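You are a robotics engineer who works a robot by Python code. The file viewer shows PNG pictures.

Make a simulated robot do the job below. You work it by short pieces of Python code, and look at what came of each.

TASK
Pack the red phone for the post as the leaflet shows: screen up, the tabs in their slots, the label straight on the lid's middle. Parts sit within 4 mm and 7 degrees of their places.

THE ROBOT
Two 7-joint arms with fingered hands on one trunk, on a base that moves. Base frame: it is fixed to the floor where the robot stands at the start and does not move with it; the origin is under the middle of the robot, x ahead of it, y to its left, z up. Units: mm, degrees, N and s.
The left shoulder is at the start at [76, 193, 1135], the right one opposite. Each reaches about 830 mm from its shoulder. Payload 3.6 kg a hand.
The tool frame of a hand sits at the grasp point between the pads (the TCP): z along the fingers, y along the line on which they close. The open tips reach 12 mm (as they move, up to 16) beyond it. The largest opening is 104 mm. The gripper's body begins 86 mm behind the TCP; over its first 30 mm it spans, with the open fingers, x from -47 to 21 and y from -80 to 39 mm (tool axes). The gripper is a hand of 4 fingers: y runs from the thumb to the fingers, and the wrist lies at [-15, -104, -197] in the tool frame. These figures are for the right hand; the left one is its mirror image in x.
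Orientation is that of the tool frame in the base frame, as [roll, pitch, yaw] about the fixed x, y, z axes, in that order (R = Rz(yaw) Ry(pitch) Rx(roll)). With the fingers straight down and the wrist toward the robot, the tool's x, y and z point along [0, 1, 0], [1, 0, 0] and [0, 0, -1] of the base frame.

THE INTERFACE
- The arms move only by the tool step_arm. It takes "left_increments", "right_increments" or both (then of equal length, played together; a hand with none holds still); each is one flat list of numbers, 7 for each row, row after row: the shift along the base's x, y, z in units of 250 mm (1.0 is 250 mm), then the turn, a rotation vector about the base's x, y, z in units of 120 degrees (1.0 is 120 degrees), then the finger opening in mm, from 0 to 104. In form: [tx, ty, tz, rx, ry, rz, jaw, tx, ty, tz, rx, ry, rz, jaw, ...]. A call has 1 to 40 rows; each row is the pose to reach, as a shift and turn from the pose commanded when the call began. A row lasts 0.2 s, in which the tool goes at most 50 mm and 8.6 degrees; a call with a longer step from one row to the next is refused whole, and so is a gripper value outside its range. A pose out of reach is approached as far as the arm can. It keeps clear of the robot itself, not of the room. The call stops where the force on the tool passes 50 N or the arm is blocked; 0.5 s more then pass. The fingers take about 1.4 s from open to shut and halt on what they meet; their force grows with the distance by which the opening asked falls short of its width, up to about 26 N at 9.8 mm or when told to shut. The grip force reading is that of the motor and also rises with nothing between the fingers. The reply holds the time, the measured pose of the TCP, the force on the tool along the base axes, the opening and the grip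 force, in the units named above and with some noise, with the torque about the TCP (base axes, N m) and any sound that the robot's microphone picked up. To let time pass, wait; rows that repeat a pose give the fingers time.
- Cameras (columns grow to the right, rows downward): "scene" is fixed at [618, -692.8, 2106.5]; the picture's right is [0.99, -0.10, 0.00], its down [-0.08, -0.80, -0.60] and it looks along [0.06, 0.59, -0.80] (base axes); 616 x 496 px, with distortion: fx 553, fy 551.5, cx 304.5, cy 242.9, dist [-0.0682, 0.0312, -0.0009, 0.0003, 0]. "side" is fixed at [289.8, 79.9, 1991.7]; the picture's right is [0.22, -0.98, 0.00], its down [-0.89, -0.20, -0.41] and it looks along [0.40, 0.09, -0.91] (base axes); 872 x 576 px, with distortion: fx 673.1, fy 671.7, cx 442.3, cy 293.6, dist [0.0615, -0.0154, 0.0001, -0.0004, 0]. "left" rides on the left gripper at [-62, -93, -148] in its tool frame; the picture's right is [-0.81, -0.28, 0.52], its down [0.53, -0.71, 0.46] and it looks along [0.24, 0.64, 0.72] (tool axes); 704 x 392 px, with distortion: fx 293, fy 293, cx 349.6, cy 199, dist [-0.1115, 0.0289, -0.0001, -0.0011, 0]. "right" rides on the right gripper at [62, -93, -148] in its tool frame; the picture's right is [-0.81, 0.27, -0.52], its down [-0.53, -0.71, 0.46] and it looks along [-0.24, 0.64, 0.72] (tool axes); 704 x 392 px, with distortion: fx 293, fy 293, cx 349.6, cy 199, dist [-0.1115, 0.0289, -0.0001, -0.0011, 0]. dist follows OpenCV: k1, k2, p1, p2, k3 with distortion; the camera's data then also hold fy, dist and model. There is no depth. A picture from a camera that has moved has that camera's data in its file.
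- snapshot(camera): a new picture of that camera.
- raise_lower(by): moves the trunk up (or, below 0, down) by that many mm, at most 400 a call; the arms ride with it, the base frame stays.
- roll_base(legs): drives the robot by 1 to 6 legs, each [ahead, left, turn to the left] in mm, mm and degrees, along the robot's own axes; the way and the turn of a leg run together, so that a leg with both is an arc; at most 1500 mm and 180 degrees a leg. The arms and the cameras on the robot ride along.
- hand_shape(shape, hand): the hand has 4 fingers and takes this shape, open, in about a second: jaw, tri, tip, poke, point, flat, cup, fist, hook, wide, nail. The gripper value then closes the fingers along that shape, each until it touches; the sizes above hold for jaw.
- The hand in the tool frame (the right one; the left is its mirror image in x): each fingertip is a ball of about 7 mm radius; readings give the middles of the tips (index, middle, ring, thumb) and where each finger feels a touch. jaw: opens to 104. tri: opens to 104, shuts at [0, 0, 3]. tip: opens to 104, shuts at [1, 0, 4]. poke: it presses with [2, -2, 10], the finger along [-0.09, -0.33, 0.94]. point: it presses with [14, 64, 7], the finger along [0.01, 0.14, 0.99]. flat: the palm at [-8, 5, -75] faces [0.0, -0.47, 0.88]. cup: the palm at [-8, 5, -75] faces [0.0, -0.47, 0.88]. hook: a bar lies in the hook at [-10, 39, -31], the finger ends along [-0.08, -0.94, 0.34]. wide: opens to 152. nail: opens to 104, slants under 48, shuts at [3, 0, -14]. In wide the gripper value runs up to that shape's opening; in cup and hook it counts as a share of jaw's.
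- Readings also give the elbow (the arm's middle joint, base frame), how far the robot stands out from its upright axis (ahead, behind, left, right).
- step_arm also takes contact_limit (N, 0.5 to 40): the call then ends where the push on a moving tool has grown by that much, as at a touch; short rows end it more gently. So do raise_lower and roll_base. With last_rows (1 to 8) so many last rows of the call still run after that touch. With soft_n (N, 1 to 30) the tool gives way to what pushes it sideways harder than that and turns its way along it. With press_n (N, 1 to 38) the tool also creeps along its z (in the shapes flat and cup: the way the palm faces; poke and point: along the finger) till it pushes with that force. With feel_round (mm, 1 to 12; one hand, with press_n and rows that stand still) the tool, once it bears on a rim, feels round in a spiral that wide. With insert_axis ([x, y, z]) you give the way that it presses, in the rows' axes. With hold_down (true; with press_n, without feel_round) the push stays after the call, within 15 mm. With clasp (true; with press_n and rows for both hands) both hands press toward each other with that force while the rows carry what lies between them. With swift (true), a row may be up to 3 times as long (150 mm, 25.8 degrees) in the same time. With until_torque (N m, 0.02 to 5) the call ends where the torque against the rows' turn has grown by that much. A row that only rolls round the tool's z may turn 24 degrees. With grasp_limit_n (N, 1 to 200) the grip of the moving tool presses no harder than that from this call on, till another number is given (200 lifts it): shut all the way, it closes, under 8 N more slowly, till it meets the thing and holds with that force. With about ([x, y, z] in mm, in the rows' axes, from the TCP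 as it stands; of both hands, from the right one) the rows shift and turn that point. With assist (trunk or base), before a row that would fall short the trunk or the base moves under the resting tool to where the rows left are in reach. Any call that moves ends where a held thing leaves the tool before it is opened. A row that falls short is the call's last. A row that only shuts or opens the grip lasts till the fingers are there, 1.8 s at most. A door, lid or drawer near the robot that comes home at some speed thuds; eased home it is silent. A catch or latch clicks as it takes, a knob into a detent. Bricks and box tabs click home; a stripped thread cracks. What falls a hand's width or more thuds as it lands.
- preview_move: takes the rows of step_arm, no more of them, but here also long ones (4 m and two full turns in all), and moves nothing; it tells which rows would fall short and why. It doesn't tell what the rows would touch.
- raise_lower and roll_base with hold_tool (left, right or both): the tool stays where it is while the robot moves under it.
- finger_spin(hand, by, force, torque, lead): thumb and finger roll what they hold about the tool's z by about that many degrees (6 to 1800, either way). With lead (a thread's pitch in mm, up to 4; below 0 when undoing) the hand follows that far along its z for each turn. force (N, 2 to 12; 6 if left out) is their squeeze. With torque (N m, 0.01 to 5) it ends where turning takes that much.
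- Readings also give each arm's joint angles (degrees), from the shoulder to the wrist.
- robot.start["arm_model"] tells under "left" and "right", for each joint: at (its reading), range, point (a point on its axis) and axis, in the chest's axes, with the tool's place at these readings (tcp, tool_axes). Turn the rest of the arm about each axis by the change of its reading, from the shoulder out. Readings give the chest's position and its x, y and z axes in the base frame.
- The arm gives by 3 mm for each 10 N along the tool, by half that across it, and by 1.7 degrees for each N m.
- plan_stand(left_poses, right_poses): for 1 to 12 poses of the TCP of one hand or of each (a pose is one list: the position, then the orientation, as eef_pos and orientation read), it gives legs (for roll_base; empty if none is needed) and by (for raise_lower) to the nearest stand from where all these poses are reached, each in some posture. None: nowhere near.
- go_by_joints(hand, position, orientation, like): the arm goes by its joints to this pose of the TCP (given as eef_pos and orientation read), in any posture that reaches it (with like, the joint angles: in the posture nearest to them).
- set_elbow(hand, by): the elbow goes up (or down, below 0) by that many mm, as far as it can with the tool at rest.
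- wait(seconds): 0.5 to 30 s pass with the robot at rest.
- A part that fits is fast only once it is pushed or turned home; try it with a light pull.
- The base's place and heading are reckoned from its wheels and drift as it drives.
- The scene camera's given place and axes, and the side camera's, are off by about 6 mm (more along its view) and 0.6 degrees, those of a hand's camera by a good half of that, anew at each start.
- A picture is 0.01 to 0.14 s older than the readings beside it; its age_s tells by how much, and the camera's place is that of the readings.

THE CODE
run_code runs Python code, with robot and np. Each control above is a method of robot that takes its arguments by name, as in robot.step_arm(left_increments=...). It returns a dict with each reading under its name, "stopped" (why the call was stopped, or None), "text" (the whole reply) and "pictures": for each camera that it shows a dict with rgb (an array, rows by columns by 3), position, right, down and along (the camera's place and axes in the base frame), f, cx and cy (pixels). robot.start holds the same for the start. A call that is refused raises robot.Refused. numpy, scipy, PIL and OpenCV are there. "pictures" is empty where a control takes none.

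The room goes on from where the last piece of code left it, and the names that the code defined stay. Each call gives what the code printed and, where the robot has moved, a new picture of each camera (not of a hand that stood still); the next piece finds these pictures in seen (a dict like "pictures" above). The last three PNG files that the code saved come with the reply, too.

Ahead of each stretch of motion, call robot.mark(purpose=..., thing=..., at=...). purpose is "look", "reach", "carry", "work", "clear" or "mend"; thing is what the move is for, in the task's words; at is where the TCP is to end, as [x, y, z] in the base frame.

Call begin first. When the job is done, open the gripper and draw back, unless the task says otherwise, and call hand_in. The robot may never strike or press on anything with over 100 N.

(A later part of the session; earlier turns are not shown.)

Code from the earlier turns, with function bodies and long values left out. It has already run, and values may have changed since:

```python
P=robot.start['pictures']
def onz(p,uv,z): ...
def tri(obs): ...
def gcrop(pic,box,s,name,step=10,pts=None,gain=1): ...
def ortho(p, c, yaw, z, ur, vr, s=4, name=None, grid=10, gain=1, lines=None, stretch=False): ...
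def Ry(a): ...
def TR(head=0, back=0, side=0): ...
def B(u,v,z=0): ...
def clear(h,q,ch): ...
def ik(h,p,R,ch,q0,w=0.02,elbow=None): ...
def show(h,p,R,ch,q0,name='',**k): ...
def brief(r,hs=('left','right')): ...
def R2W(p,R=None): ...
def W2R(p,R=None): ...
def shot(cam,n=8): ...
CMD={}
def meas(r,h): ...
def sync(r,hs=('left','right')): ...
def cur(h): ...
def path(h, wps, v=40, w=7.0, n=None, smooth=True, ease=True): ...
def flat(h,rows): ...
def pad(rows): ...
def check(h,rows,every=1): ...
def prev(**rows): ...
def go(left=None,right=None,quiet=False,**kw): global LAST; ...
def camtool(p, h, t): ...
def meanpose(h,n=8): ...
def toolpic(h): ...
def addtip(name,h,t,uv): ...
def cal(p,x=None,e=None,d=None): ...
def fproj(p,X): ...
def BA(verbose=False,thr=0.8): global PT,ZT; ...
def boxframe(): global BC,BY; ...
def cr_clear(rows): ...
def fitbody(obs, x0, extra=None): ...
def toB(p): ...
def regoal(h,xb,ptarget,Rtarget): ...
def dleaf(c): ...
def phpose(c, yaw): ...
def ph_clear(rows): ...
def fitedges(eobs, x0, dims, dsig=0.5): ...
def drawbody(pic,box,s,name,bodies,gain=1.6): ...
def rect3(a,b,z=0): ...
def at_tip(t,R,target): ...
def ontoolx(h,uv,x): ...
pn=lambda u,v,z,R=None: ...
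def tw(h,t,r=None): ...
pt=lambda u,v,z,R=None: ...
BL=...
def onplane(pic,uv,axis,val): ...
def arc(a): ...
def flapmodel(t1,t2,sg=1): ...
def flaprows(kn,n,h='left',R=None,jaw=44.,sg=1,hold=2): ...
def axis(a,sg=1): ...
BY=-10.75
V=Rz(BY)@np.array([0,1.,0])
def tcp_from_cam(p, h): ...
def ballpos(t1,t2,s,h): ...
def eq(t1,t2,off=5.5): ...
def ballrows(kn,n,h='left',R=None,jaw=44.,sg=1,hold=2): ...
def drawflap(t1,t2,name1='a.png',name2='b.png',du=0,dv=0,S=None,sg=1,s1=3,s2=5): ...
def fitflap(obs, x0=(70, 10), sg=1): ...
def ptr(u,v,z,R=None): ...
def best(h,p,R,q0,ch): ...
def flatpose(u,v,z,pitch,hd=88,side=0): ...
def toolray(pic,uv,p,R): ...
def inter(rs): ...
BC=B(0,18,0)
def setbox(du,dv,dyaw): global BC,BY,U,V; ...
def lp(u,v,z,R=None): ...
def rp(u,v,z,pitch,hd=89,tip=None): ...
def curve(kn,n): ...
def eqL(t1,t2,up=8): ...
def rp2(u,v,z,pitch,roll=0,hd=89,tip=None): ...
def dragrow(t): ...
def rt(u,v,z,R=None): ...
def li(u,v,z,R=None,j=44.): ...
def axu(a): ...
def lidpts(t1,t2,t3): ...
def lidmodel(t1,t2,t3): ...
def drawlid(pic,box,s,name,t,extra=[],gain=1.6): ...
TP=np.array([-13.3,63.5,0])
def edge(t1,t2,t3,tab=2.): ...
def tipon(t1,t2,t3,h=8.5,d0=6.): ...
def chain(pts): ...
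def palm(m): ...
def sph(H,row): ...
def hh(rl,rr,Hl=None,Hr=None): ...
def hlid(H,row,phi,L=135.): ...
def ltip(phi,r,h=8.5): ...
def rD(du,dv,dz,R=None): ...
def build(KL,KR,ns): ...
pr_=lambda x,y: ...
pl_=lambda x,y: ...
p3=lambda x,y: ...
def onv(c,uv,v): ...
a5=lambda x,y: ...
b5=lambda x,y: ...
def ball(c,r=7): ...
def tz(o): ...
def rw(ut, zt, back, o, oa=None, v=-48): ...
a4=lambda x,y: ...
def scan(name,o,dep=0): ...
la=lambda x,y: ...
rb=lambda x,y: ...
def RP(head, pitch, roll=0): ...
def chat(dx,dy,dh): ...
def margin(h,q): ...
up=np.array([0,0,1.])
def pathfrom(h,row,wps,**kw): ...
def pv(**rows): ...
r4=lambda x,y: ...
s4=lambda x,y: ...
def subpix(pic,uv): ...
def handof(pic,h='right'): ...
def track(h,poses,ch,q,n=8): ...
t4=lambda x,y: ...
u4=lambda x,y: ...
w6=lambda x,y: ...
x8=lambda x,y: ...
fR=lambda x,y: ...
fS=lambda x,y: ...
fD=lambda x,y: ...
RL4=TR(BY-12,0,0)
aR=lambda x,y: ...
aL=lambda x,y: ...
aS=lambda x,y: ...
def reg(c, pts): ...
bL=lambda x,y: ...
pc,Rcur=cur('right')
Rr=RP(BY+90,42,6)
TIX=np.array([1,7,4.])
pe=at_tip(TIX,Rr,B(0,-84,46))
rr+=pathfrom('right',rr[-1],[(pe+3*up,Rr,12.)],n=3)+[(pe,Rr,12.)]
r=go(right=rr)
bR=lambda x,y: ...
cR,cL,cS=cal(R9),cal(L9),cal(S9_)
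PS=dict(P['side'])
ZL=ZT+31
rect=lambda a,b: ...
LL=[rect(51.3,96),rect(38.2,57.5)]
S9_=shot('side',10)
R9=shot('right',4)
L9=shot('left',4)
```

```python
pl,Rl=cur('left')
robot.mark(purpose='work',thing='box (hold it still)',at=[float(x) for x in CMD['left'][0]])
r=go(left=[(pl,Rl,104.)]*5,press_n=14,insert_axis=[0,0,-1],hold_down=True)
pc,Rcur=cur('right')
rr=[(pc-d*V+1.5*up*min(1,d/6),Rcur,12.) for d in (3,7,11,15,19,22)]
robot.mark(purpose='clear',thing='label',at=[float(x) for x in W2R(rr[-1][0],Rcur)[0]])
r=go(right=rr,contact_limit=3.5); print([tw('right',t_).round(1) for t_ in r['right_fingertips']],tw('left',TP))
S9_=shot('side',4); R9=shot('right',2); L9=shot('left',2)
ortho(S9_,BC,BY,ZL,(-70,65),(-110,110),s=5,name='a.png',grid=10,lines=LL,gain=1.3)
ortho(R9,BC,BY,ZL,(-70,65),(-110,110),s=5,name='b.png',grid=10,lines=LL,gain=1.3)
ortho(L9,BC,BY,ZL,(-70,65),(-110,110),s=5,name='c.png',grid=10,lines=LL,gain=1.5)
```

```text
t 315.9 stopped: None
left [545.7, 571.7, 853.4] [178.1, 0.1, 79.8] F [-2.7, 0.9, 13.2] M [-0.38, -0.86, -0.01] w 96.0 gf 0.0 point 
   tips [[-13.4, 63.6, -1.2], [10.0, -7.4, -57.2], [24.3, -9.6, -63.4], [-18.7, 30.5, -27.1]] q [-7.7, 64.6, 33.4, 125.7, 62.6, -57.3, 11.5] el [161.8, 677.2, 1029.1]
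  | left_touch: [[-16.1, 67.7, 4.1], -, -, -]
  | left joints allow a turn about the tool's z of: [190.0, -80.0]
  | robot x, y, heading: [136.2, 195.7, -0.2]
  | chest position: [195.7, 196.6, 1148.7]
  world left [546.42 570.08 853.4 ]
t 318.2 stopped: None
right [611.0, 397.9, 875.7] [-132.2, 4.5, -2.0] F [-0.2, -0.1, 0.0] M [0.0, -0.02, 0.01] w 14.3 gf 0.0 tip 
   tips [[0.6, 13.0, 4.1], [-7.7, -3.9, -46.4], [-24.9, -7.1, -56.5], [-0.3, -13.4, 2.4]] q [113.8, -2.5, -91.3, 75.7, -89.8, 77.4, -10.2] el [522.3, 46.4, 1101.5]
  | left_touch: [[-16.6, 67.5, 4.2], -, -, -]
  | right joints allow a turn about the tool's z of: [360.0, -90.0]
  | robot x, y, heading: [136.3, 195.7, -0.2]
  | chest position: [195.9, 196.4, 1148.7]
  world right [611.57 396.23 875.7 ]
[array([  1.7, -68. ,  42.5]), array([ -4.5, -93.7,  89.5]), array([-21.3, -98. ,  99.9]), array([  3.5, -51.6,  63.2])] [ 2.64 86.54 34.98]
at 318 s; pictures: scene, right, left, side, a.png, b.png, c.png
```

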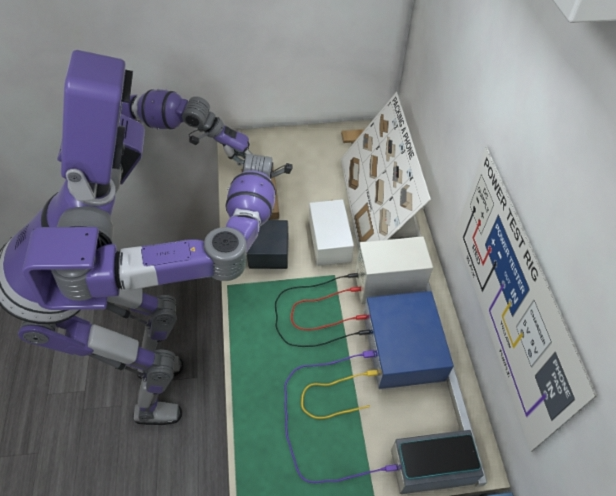

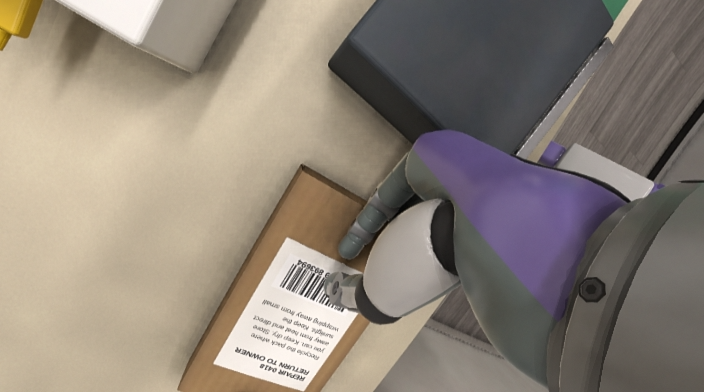

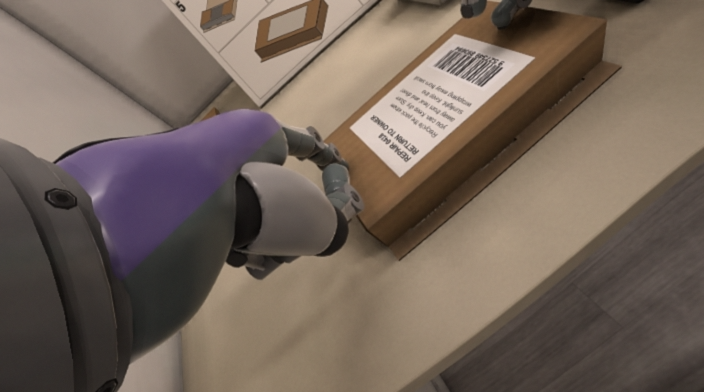

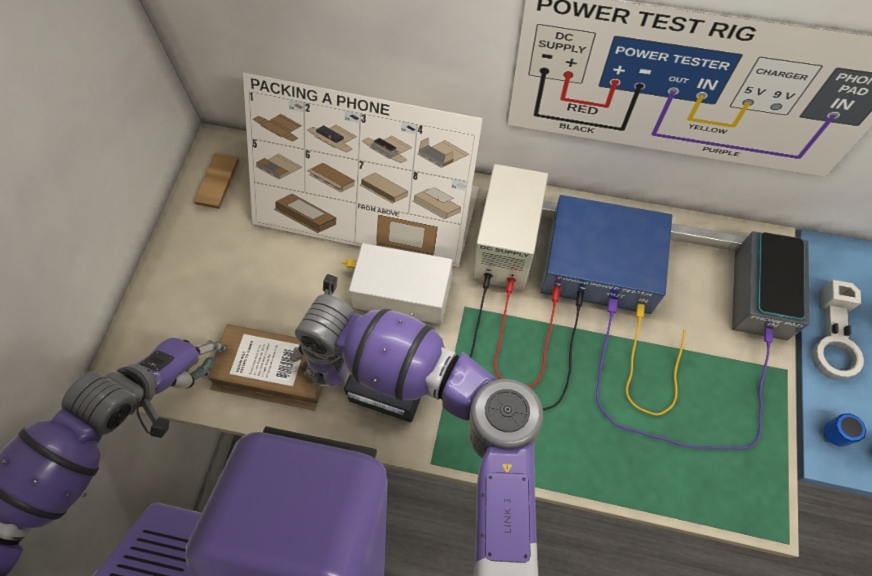

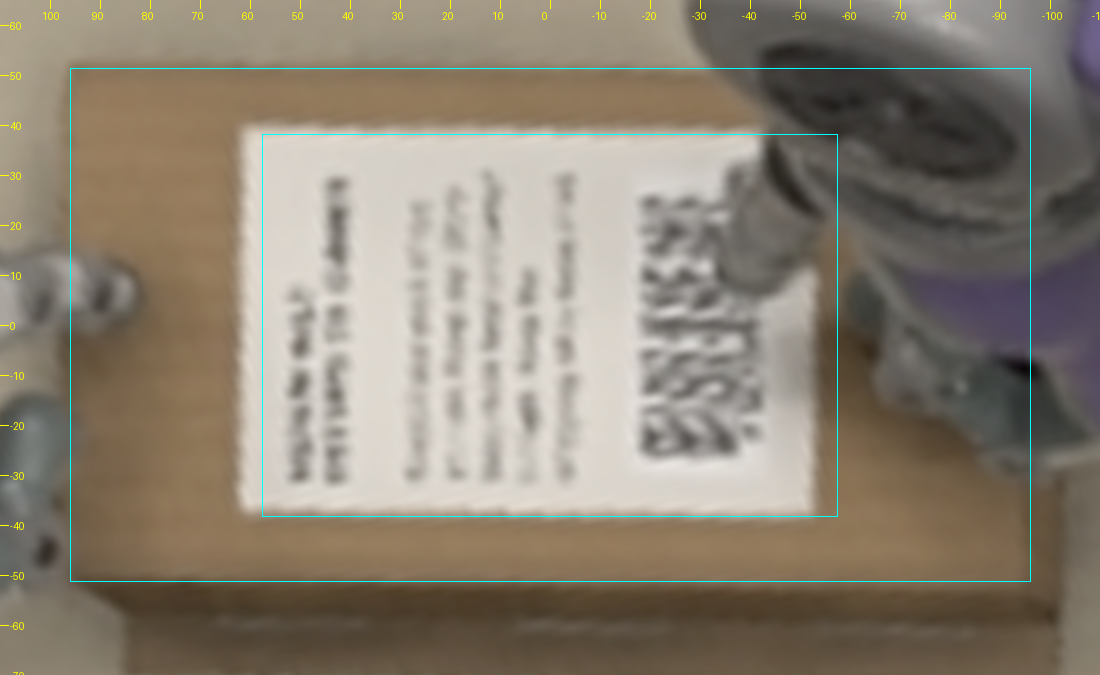

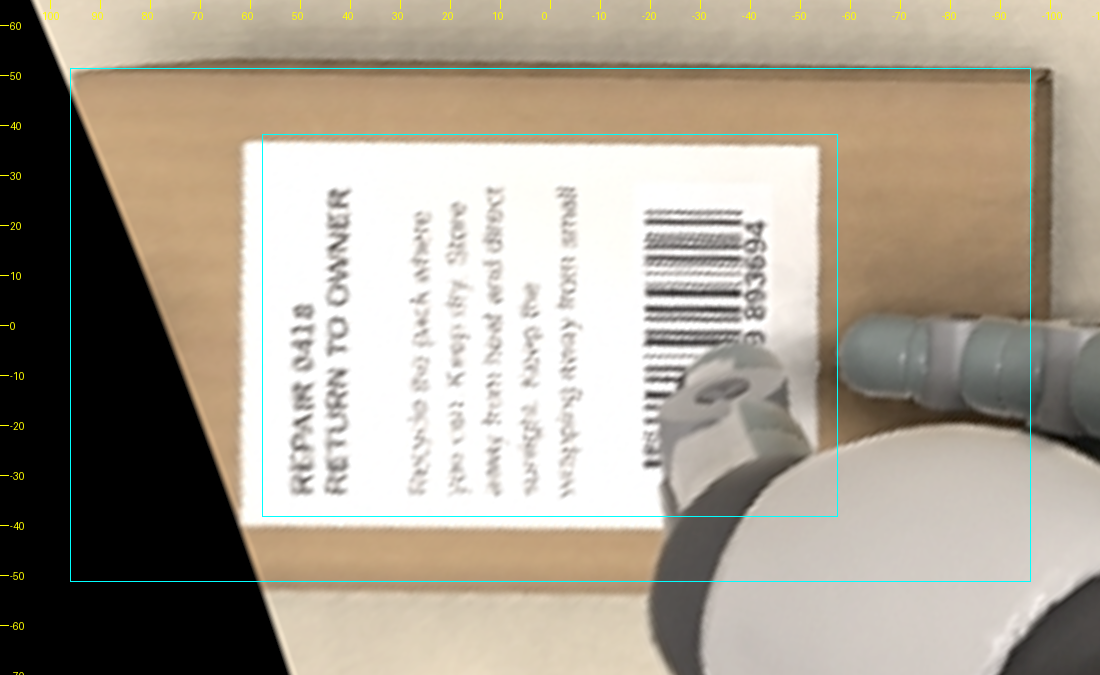

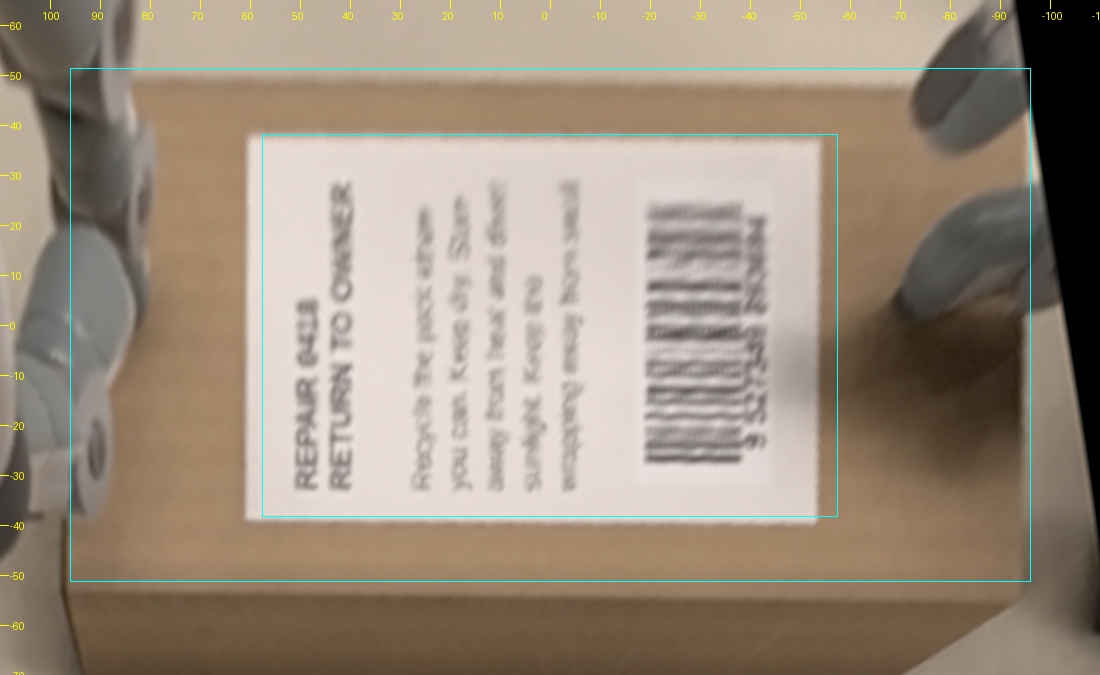

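```python
S9_=shot('side',12); R9=shot('right',10); L9=shot('left',10); Sc9=shot('scene',6)
import matplotlib
```

```text
Traceback (most recent call last):
  File "code196", line 3, in <module>
    import matplotlib
ModuleNotFoundError: No module named 'matplotlib'
at 318 s; pictures: none, as the robot has not moved
```

```python
def prof(pic,axis,rng_,across,z=None,s=8):
    ur,vr=(across,rng_) if axis=='v' else (rng_,across)
    im,us,vs=ortho(pic,BC,BY,ZL if z is None else z,ur,vr,s=s); g=(im.astype(float)/255)**2.2; g=g.mean(2)
    return (vs,g.mean(0)) if axis=='v' else (us,g.mean(1))
def edges(pic,axis,c,across,w=5):
    x,g=prof(pic,axis,(c-w,c+w),across); d=np.abs(np.gradient(g)); i=d.argmax(); m=d>0.4*d.max()
    from scipy.ndimage import label as lb
    l,_=lb(m); m=l==l[i]
    return round(float((x[m]*d[m]).sum()/d[m].sum()),2)
for nm,pic,ac in (('S',S9_,{'lf':(-35,35),'ln':(-35,0),'Ll':(20,48),'Lr':(-48,-35)}),('R',R9,{'lf':(-20,33),'ln':(10,33),'Ll':(46,50),'Lr':(10,45)}),('L',L9,{'lf':(-35,35),'ln':(-35,35),'Ll':(-52,-42),'Lr':(-52,-30)})):
    print(nm,'label',edges(pic,'v',61,ac['lf']),edges(pic,'v',-54,ac['ln']),'lid',edges(pic,'v',96,ac['Ll']),edges(pic,'v',-96,ac['Lr']),
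      '| u label',edges(pic,'u',38,(0,50)),edges(pic,'u',-39,(0,50)),'lid',edges(pic,'u',50,(0,50)),edges(pic,'u',-53,(0,50)),'cam',toB(cal(pic)['position']).round(0))
    for c,a in ((96,ac['Ll']),(-96,ac['Lr'])):
        x,g=prof(pic,'v',(c-5,c+5),a,s=2); print('   ',c,dict(zip(x.round(1).tolist(),(255*g**(1/2.2)).round().astype(int).tolist())))
ortho(L9,BC,BY,ZL,(-75,-30),(75,110),s=16,name='a.png',grid=5,gain=1.8)
ortho(L9,BC,BY,ZL,(-75,-30),(-110,-75),s=16,name='b.png',grid=5,gain=1.8)
ortho(R9,BC,BY,ZL,(20,65),(-110,-75),s=16,name='c.png',grid=5,gain=1.5)
```

```text
S label 61.48 -52.28 lid 98.31 -94.3 | u label 38.84 -37.1 lid 52.21 -51.22 cam [-328. -370. 1168.]
    96 {101.0: 117, 100.5: 116, 100.0: 115, 99.5: 114, 99.0: 112, 98.5: 109, 98.0: 106, 97.5: 102, 97.0: 100, 96.5: 99, 96.0: 99, 95.5: 99, 95.0: 101, 94.5: 102, 94.0: 102, 93.5: 102, 93.0: 102, 92.5: 103, 92.0: 103, 91.5: 103}
    -96 {-91.0: 77, -91.5: 77, -92.0: 77, -92.5: 77, -93.0: 76, -93.5: 74, -94.0: 72, -94.5: 69, -95.0: 66, -95.5: 64, -96.0: 62, -96.5: 61, -97.0: 61, -97.5: 61, -98.0: 61, -98.5: 61, -99.0: 60, -99.5: 59, -100.0: 58, -100.5: 57}
R label 61.36 -53.42 lid 96.68 -100.47 | u label 36.36 -40.1 lid 53.08 -53.46 cam [  71. -120.  213.]
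    96 {101.0: 0, 100.5: 0, 100.0: 0, 99.5: 0, 99.0: 0, 98.5: 0, 98.0: 0, 97.5: 28, 97.0: 84, 96.5: 133, 96.0: 151, 95.5: 146, 95.0: 131, 94.5: 119, 94.0: 117, 93.5: 119, 93.0: 120, 92.5: 121, 92.0: 121, 91.5: 121}
    -96 {-91.0: 115, -91.5: 114, -92.0: 114, -92.5: 114, -93.0: 114, -93.5: 114, -94.0: 115, -94.5: 115, -95.0: 116, -95.5: 117, -96.0: 110, -96.5: 86, -97.0: 68, -97.5: 65, -98.0: 65, -98.5: 63, -99.0: 60, -99.5: 56, -100.0: 65, -100.5: 94}
L label 60.6 -53.42 lid 96.5 -99.53 | u label 37.37 -38.94 lid 49.32 -53.74 cam [-162.   75.  170.]
    96 {101.0: 69, 100.5: 68, 100.0: 68, 99.5: 68, 99.0: 67, 98.5: 62, 98.0: 46, 97.5: 32, 97.0: 38, 96.5: 60, 96.0: 75, 95.5: 78, 95.0: 77, 94.5: 76, 94.0: 76, 93.5: 76, 93.0: 76, 92.5: 76, 92.0: 76, 91.5: 77}
    -96 {-91.0: 71, -91.5: 71, -92.0: 71, -92.5: 71, -93.0: 71, -93.5: 71, -94.0: 71, -94.5: 72, -95.0: 73, -95.5: 73, -96.0: 73, -96.5: 73, -97.0: 72, -97.5: 72, -98.0: 72, -98.5: 72, -99.0: 71, -99.5: 69, -100.0: 68, -100.5: 68}
at 318 s; pictures: a.png, b.png, c.png
```

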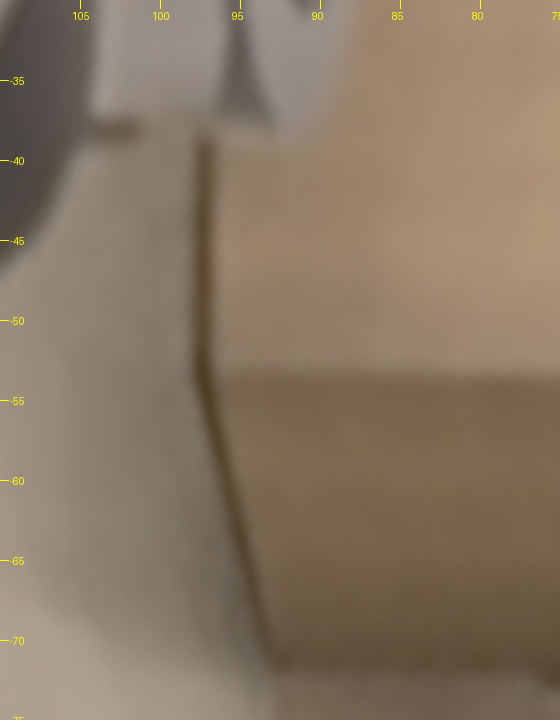

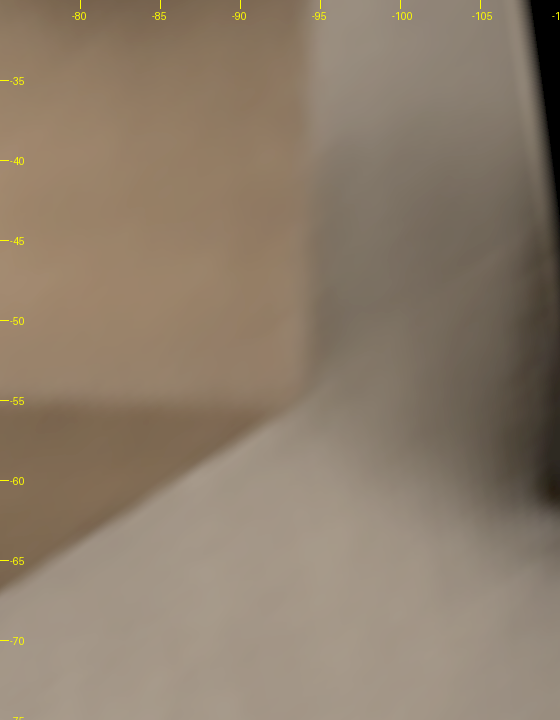

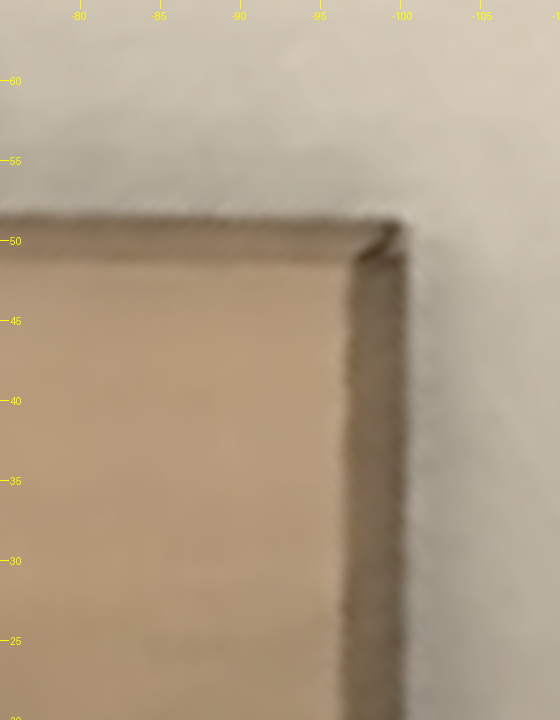

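```python
pl,Rl=cur('left')
rl=[(pl+d*V,Rl,104.) for d in (3,10,19,28,36,42,45,45)]
print(pv(left=rl)); check('left',rl)
robot.mark(purpose='mend',thing='box',at=[float(x) for x in W2R(rl[-1][0],Rl)[0]])
r=go(left=rl,press_n=10,insert_axis=[0,0,-1]); print(tw('left',TP))
S9_=shot('side',8); L9=shot('left',4)
setbox(0,45,0)
ortho(S9_,BC,BY,ZL,(-70,65),(-120,110),s=5,name='a.png',grid=10,lines=LL,gain=1.3)
ortho(L9,BC,BY,ZL,(-70,65),(-120,110),s=5,name='c.png',grid=10,lines=LL,gain=1.5)
```

```text
['every row is in reach']
left rows 8 min clearance (30, 'el', 'wall') max ik err 0.0 end q [-10.  63.  39. 119.  70. -57.   0.] elbow [ 151.  675. 1027.]
t 320.2 stopped: None
left [546.5, 614.7, 856.5] [178.3, 0.0, 79.2] F [-0.7, -4.2, 11.2] M [-0.3, -0.7, -0.29] w 96.0 gf 0.0 point 
   tips [[-13.6, 60.2, -0.5], [10.0, -7.4, -57.2], [24.3, -9.6, -63.4], [-18.7, 30.5, -27.1]] q [-9.1, 63.0, 38.8, 118.6, 70.5, -57.9, -0.3] el [153.9, 675.8, 1028.1]
  | left_touch: [[-16.3, 65.1, 6.1], -, -, -]
  | left joints allow a turn about the tool's z of: [180.0, -150.0]
  | robot x, y, heading: [136.2, 195.7, -0.2]
  | chest position: [195.9, 195.7, 1148.3]
  world left [547.26 613.08 856.5 ]
[  2.98 129.59  37.58]
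[606.33 503.43 820.8 ] 1.5000000000000009
at 320 s; pictures: scene, left, side, a.png, c.png
```

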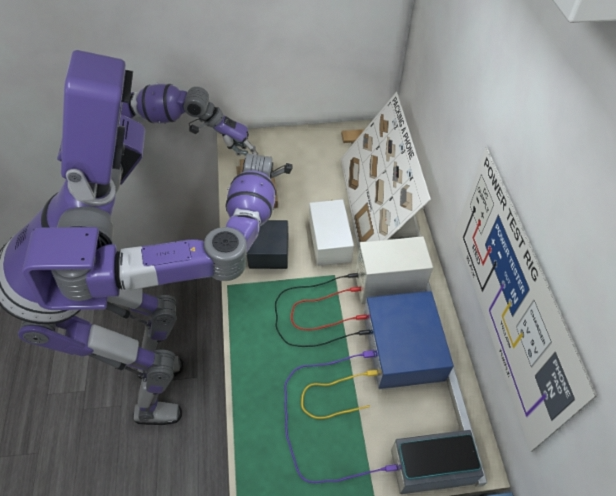

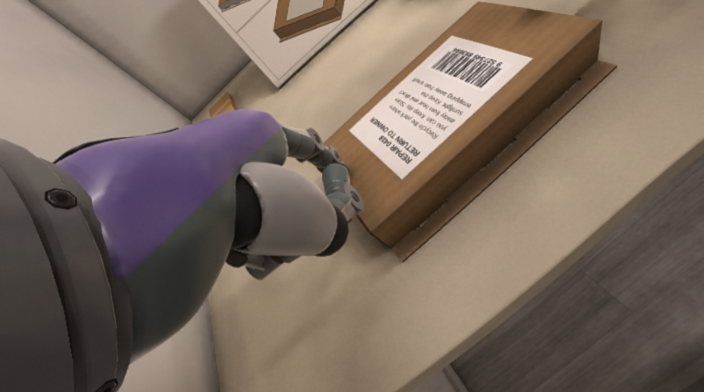

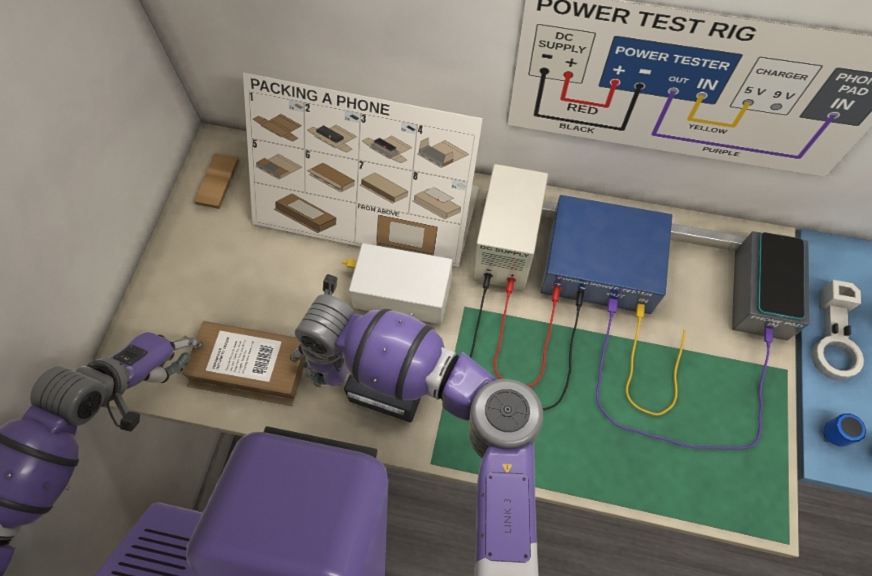

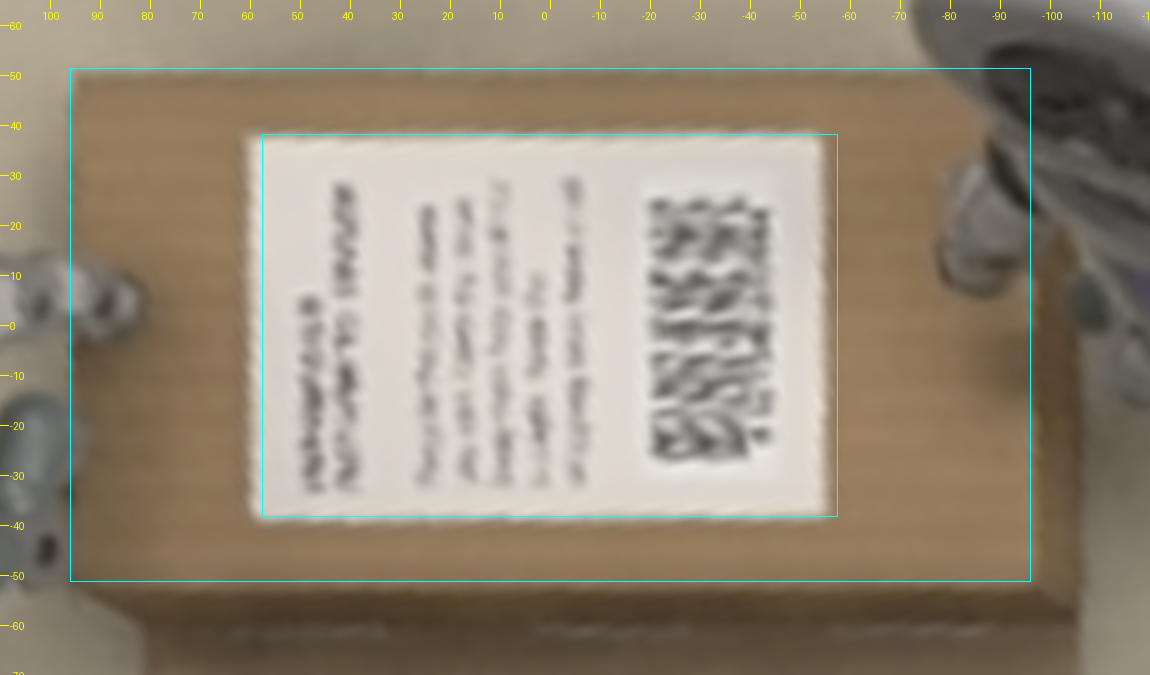

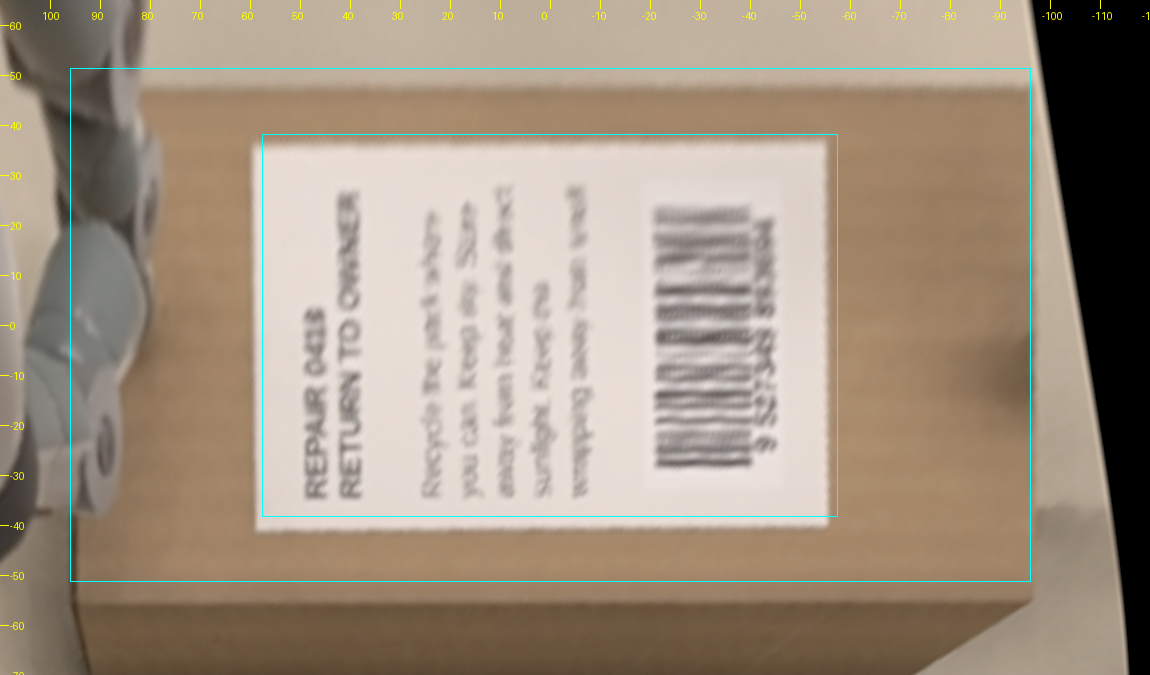

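```python
setbox(-0.8,-0.7,0.4)
Rs_=RP(BY+90,50,0); TI20=np.array([0.5,17,4.2])
rs=lambda v,z:(at_tip(TI20,Rs_,B(0,v,z)),Rs_,20.)
rr=path('right',[rs(-112,30),rs(-108,23.5),rs(-104.8,23)],n=8)
pl,Rl=cur('left'); RL4=TR(BY-12,0,0)
rl=[(pl+7*up,Rl,104.)]; rl+=pathfrom('left',rl[-1],[lp(0,60,54,RL4),lp(0,-15,52,RL4),lp(0,-25,45,RL4)],n=7)
print(pv(left=rl+[lp(0,-25,38,RL4),lp(0,-42,38,RL4)],right=rr))
robot.mark(purpose='mend',thing='label',at=[float(x) for x in W2R(rl[-1][0],RL4)[0]])
r=go(left=rl,right=rr); sync(r,['left']); print(tw('left',TP),[tw('right',t_).round(1) for t_ in r['right_fingertips']])
def lab(n=8,name=None):
    s=shot('side',n)
    a,b=edges(s,'v',59,(-35,35),6),edges(s,'v',-56,(-35,35),6)
    if name: ortho(s,BC,BY,ZL,(-70,65),(-120,110),s=5,name=name,grid=10,lines=LL,gain=1.3)
    return s,a,b
S10=shot('side',8); L10=shot('left',3); R10=shot('right',3)
ortho(S10,BC,BY,ZL,(-70,65),(-120,110),s=5,name='a.png',grid=10,lines=LL,gain=1.3)
ortho(R10,BC,BY,ZL,(-70,65),(-120,110),s=5,name='b.png',grid=10,lines=LL,gain=1.3)
ortho(L10,BC,BY,ZL,(-70,65),(-120,110),s=5,name='c.png',grid=10,lines=LL,gain=1.5)
```

```text
[605.55 502.71 820.8 ] 1.9000000000000008
['every row is in reach']
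t 323.0 stopped: None
left [543.9, 506.4, 860.0] [-178.4, 0.0, 80.6] F [0.8, 0.7, 1.5] M [-0.02, -0.07, 0.01] w 96.0 gf 0.0 point 
   tips [[-14.5, 63.7, 0.8], [10.0, -7.4, -57.2], [24.3, -9.6, -63.4], [-18.7, 30.5, -27.1]] q [-3.1, 77.8, 21.7, 134.3, 54.5, -58.3, 35.5] el [208.5, 696.2, 1076.8]
right [607.2, 411.1, 857.7] [-139.9, 0.1, 2.1] F [0.1, 0.8, 0.6] M [-0.02, 0.02, -0.03] w 20.9 gf 0.1 tip 
   tips [[0.0, 16.1, 4.1], [-7.7, -3.9, -46.4], [-24.9, -7.1, -56.5], [0.4, -17.5, 2.8]] q [115.1, -10.2, -95.4, 69.1, -92.5, 80.9, -12.5] el [513.9, 88.3, 1105.8]
  | left_touch: [[-13.8, 63.4, 5.1], -, -, -]
  | left joints allow a turn about the tool's z of: [200.0, -10.0]
  | right joints allow a turn about the tool's z of: [360.0, -90.0]
  | robot x, y, heading: [136.3, 195.7, -0.2]
  | chest position: [196.2, 196.2, 1146.9]
  world left [544.57 504.79 860.  ]
  world right [607.79 409.43 857.7 ]
[ -1.26 -21.44  37.42] [array([  -0.9, -103. ,   23.4]), array([  -8.4, -120.2,   74.9]), array([ -25.6, -124.3,   84.7]), array([ -0.5, -78.1,  46. ])]
at 323 s; pictures: scene, right, left, side, a.png, b.png, c.png
```

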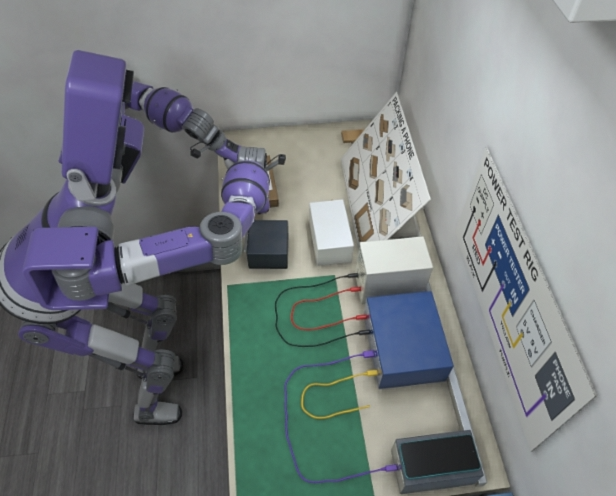

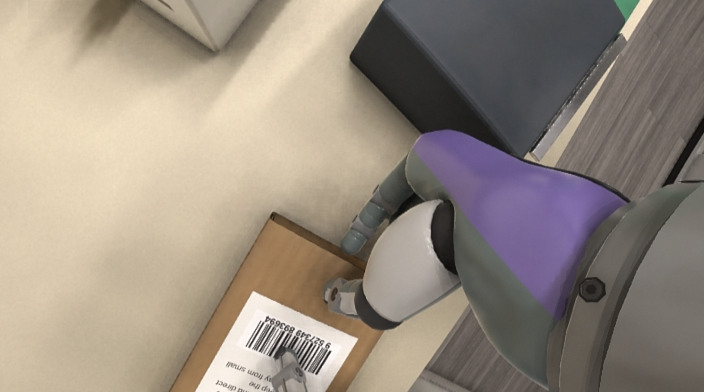

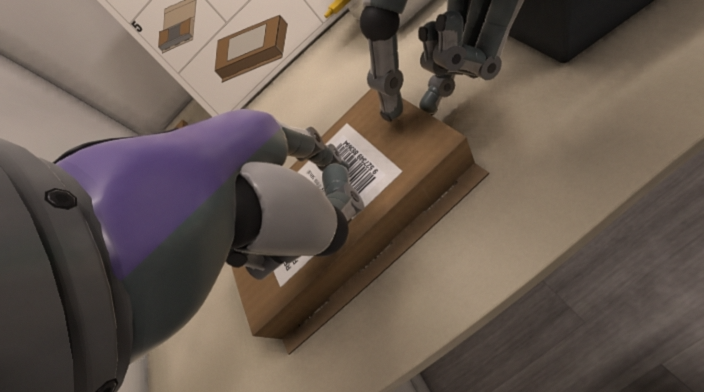

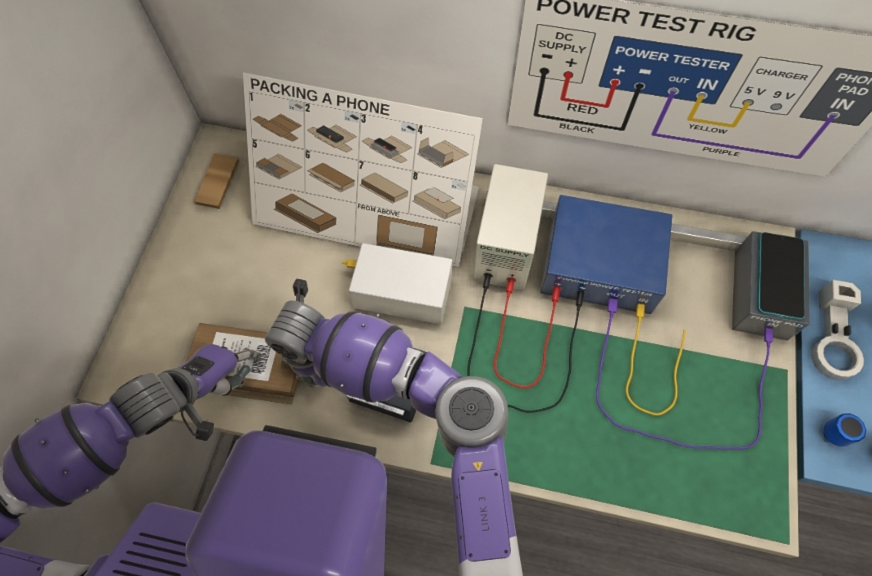

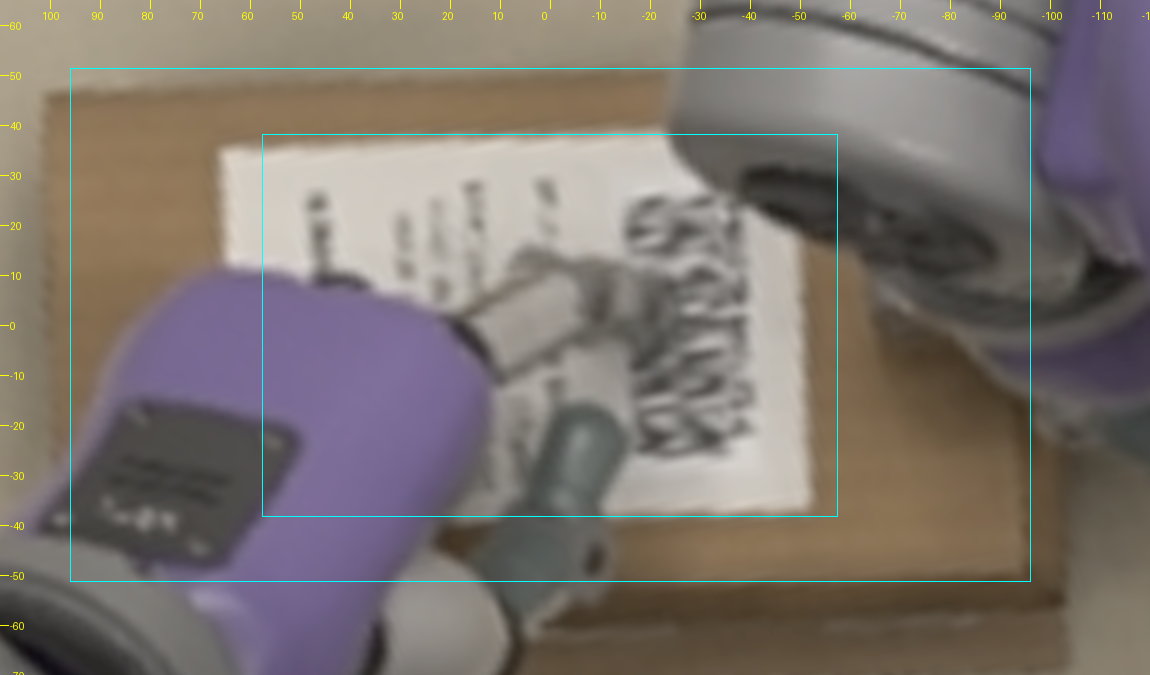

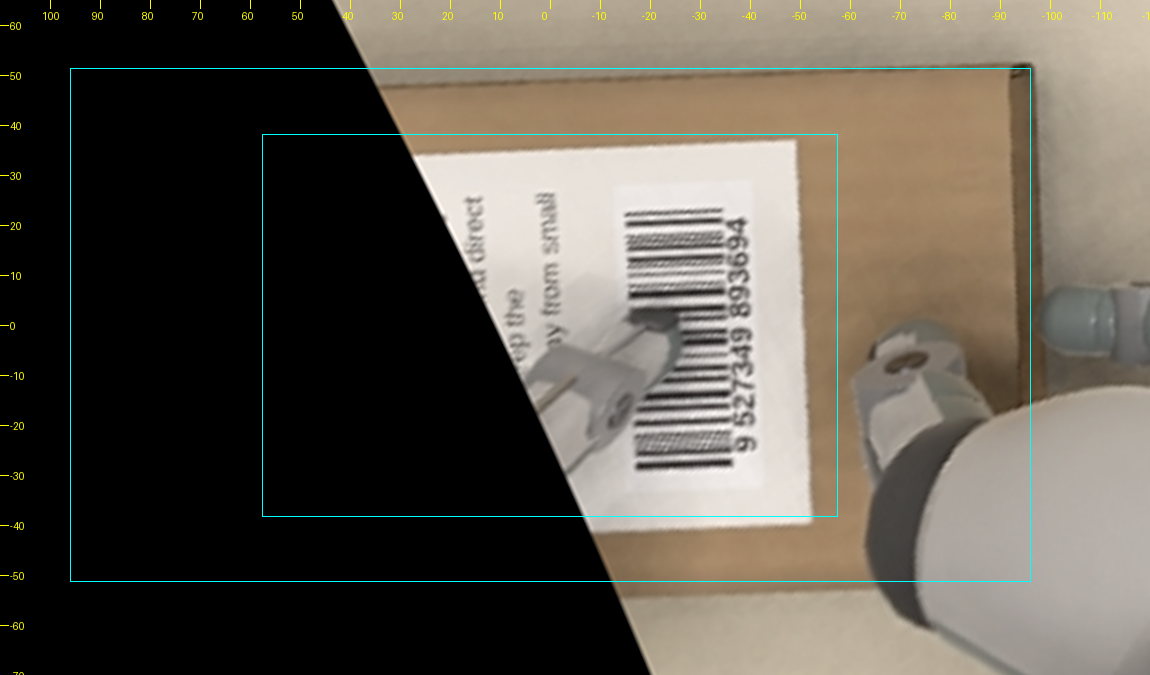

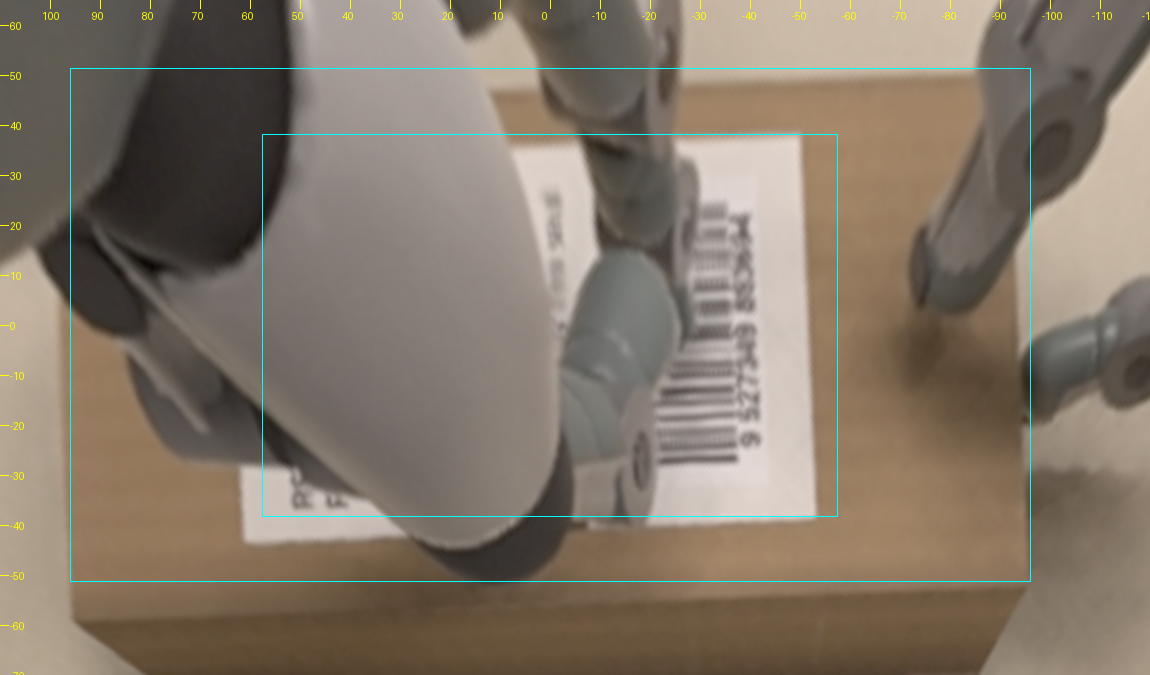

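```python
setbox(-1,2.3,2.0)
def marg(name='b.png'):
    R_=shot('right',3); ortho(R_,BC,BY,ZL,(-60,60),(-110,30),s=7,name=name,grid=10,lines=LL,gain=1.3)
    a=edges(R_,'v',-55,(15,33),7)
    x,g=prof(R_,'v',(-103,-88),(15,33)); d=np.gradient(g); i=d[:int(len(d))].argmin(); m=abs(np.arange(len(d))-i)<6
    b=float((x[m]*d[m]).sum()/d[m].sum())
    print('near edge',a,'lid edge',round(b,2),'margin',round(a-b,2),'| u label',edges(R_,'u',37,(-45,-10)),edges(R_,'u',-39,(-50,-20)),'lid front',edges(R_,'u',-52,(-50,-20)))
    return R_
marg()
pl,Rl=cur('left')
rl=[(pl-d*V,Rl,104.) for d in (0,0,0,2,4,6,8,8)]
robot.mark(purpose='work',thing='label',at=[float(x) for x in W2R(rl[-1][0],Rl)[0]])
r=go(left=rl,press_n=4,insert_axis=[0,0,-1]); print(tw('left',TP),r['right_wrist_force'])
R_=marg()
```

```text
[604.48 504.98 820.8 ] 3.900000000000001
near edge -52.57 lid edge -95.48 margin 42.91 | u label 36.0 -40.43 lid front -54.24
t 325.1 stopped: None
left [545.1, 499.0, 860.0] [-178.7, 0.2, 80.8] F [0.6, 1.2, 4.9] M [-0.08, -0.25, 0.14] w 0.0 gf 0.1 point 
   tips [[-14.5, 63.7, 0.8], [10.0, -7.4, -57.2], [24.3, -9.6, -63.4], [-18.7, 30.5, -27.1]] q [-1.7, 79.8, 18.7, 135.1, 52.5, -57.1, 39.3] el [212.0, 696.1, 1083.7]
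  | left_touch: [[-15.1, 65.1, 5.7], -, -, -]
  | left joints allow a turn about the tool's z of: [200.0, -10.0]
  | robot x, y, heading: [136.2, 195.7, -0.2]
  | chest position: [195.9, 196.3, 1146.9]
  world left [545.76 497.38 860.  ]
[ -0.3  -30.98  37.8 ] [0.7, -0.2, -0.1]
near edge -52.66 lid edge -95.5 margin 42.84 | u label 36.05 -40.37 lid front -54.18
at 325 s; pictures: scene, left, side, b.png
```

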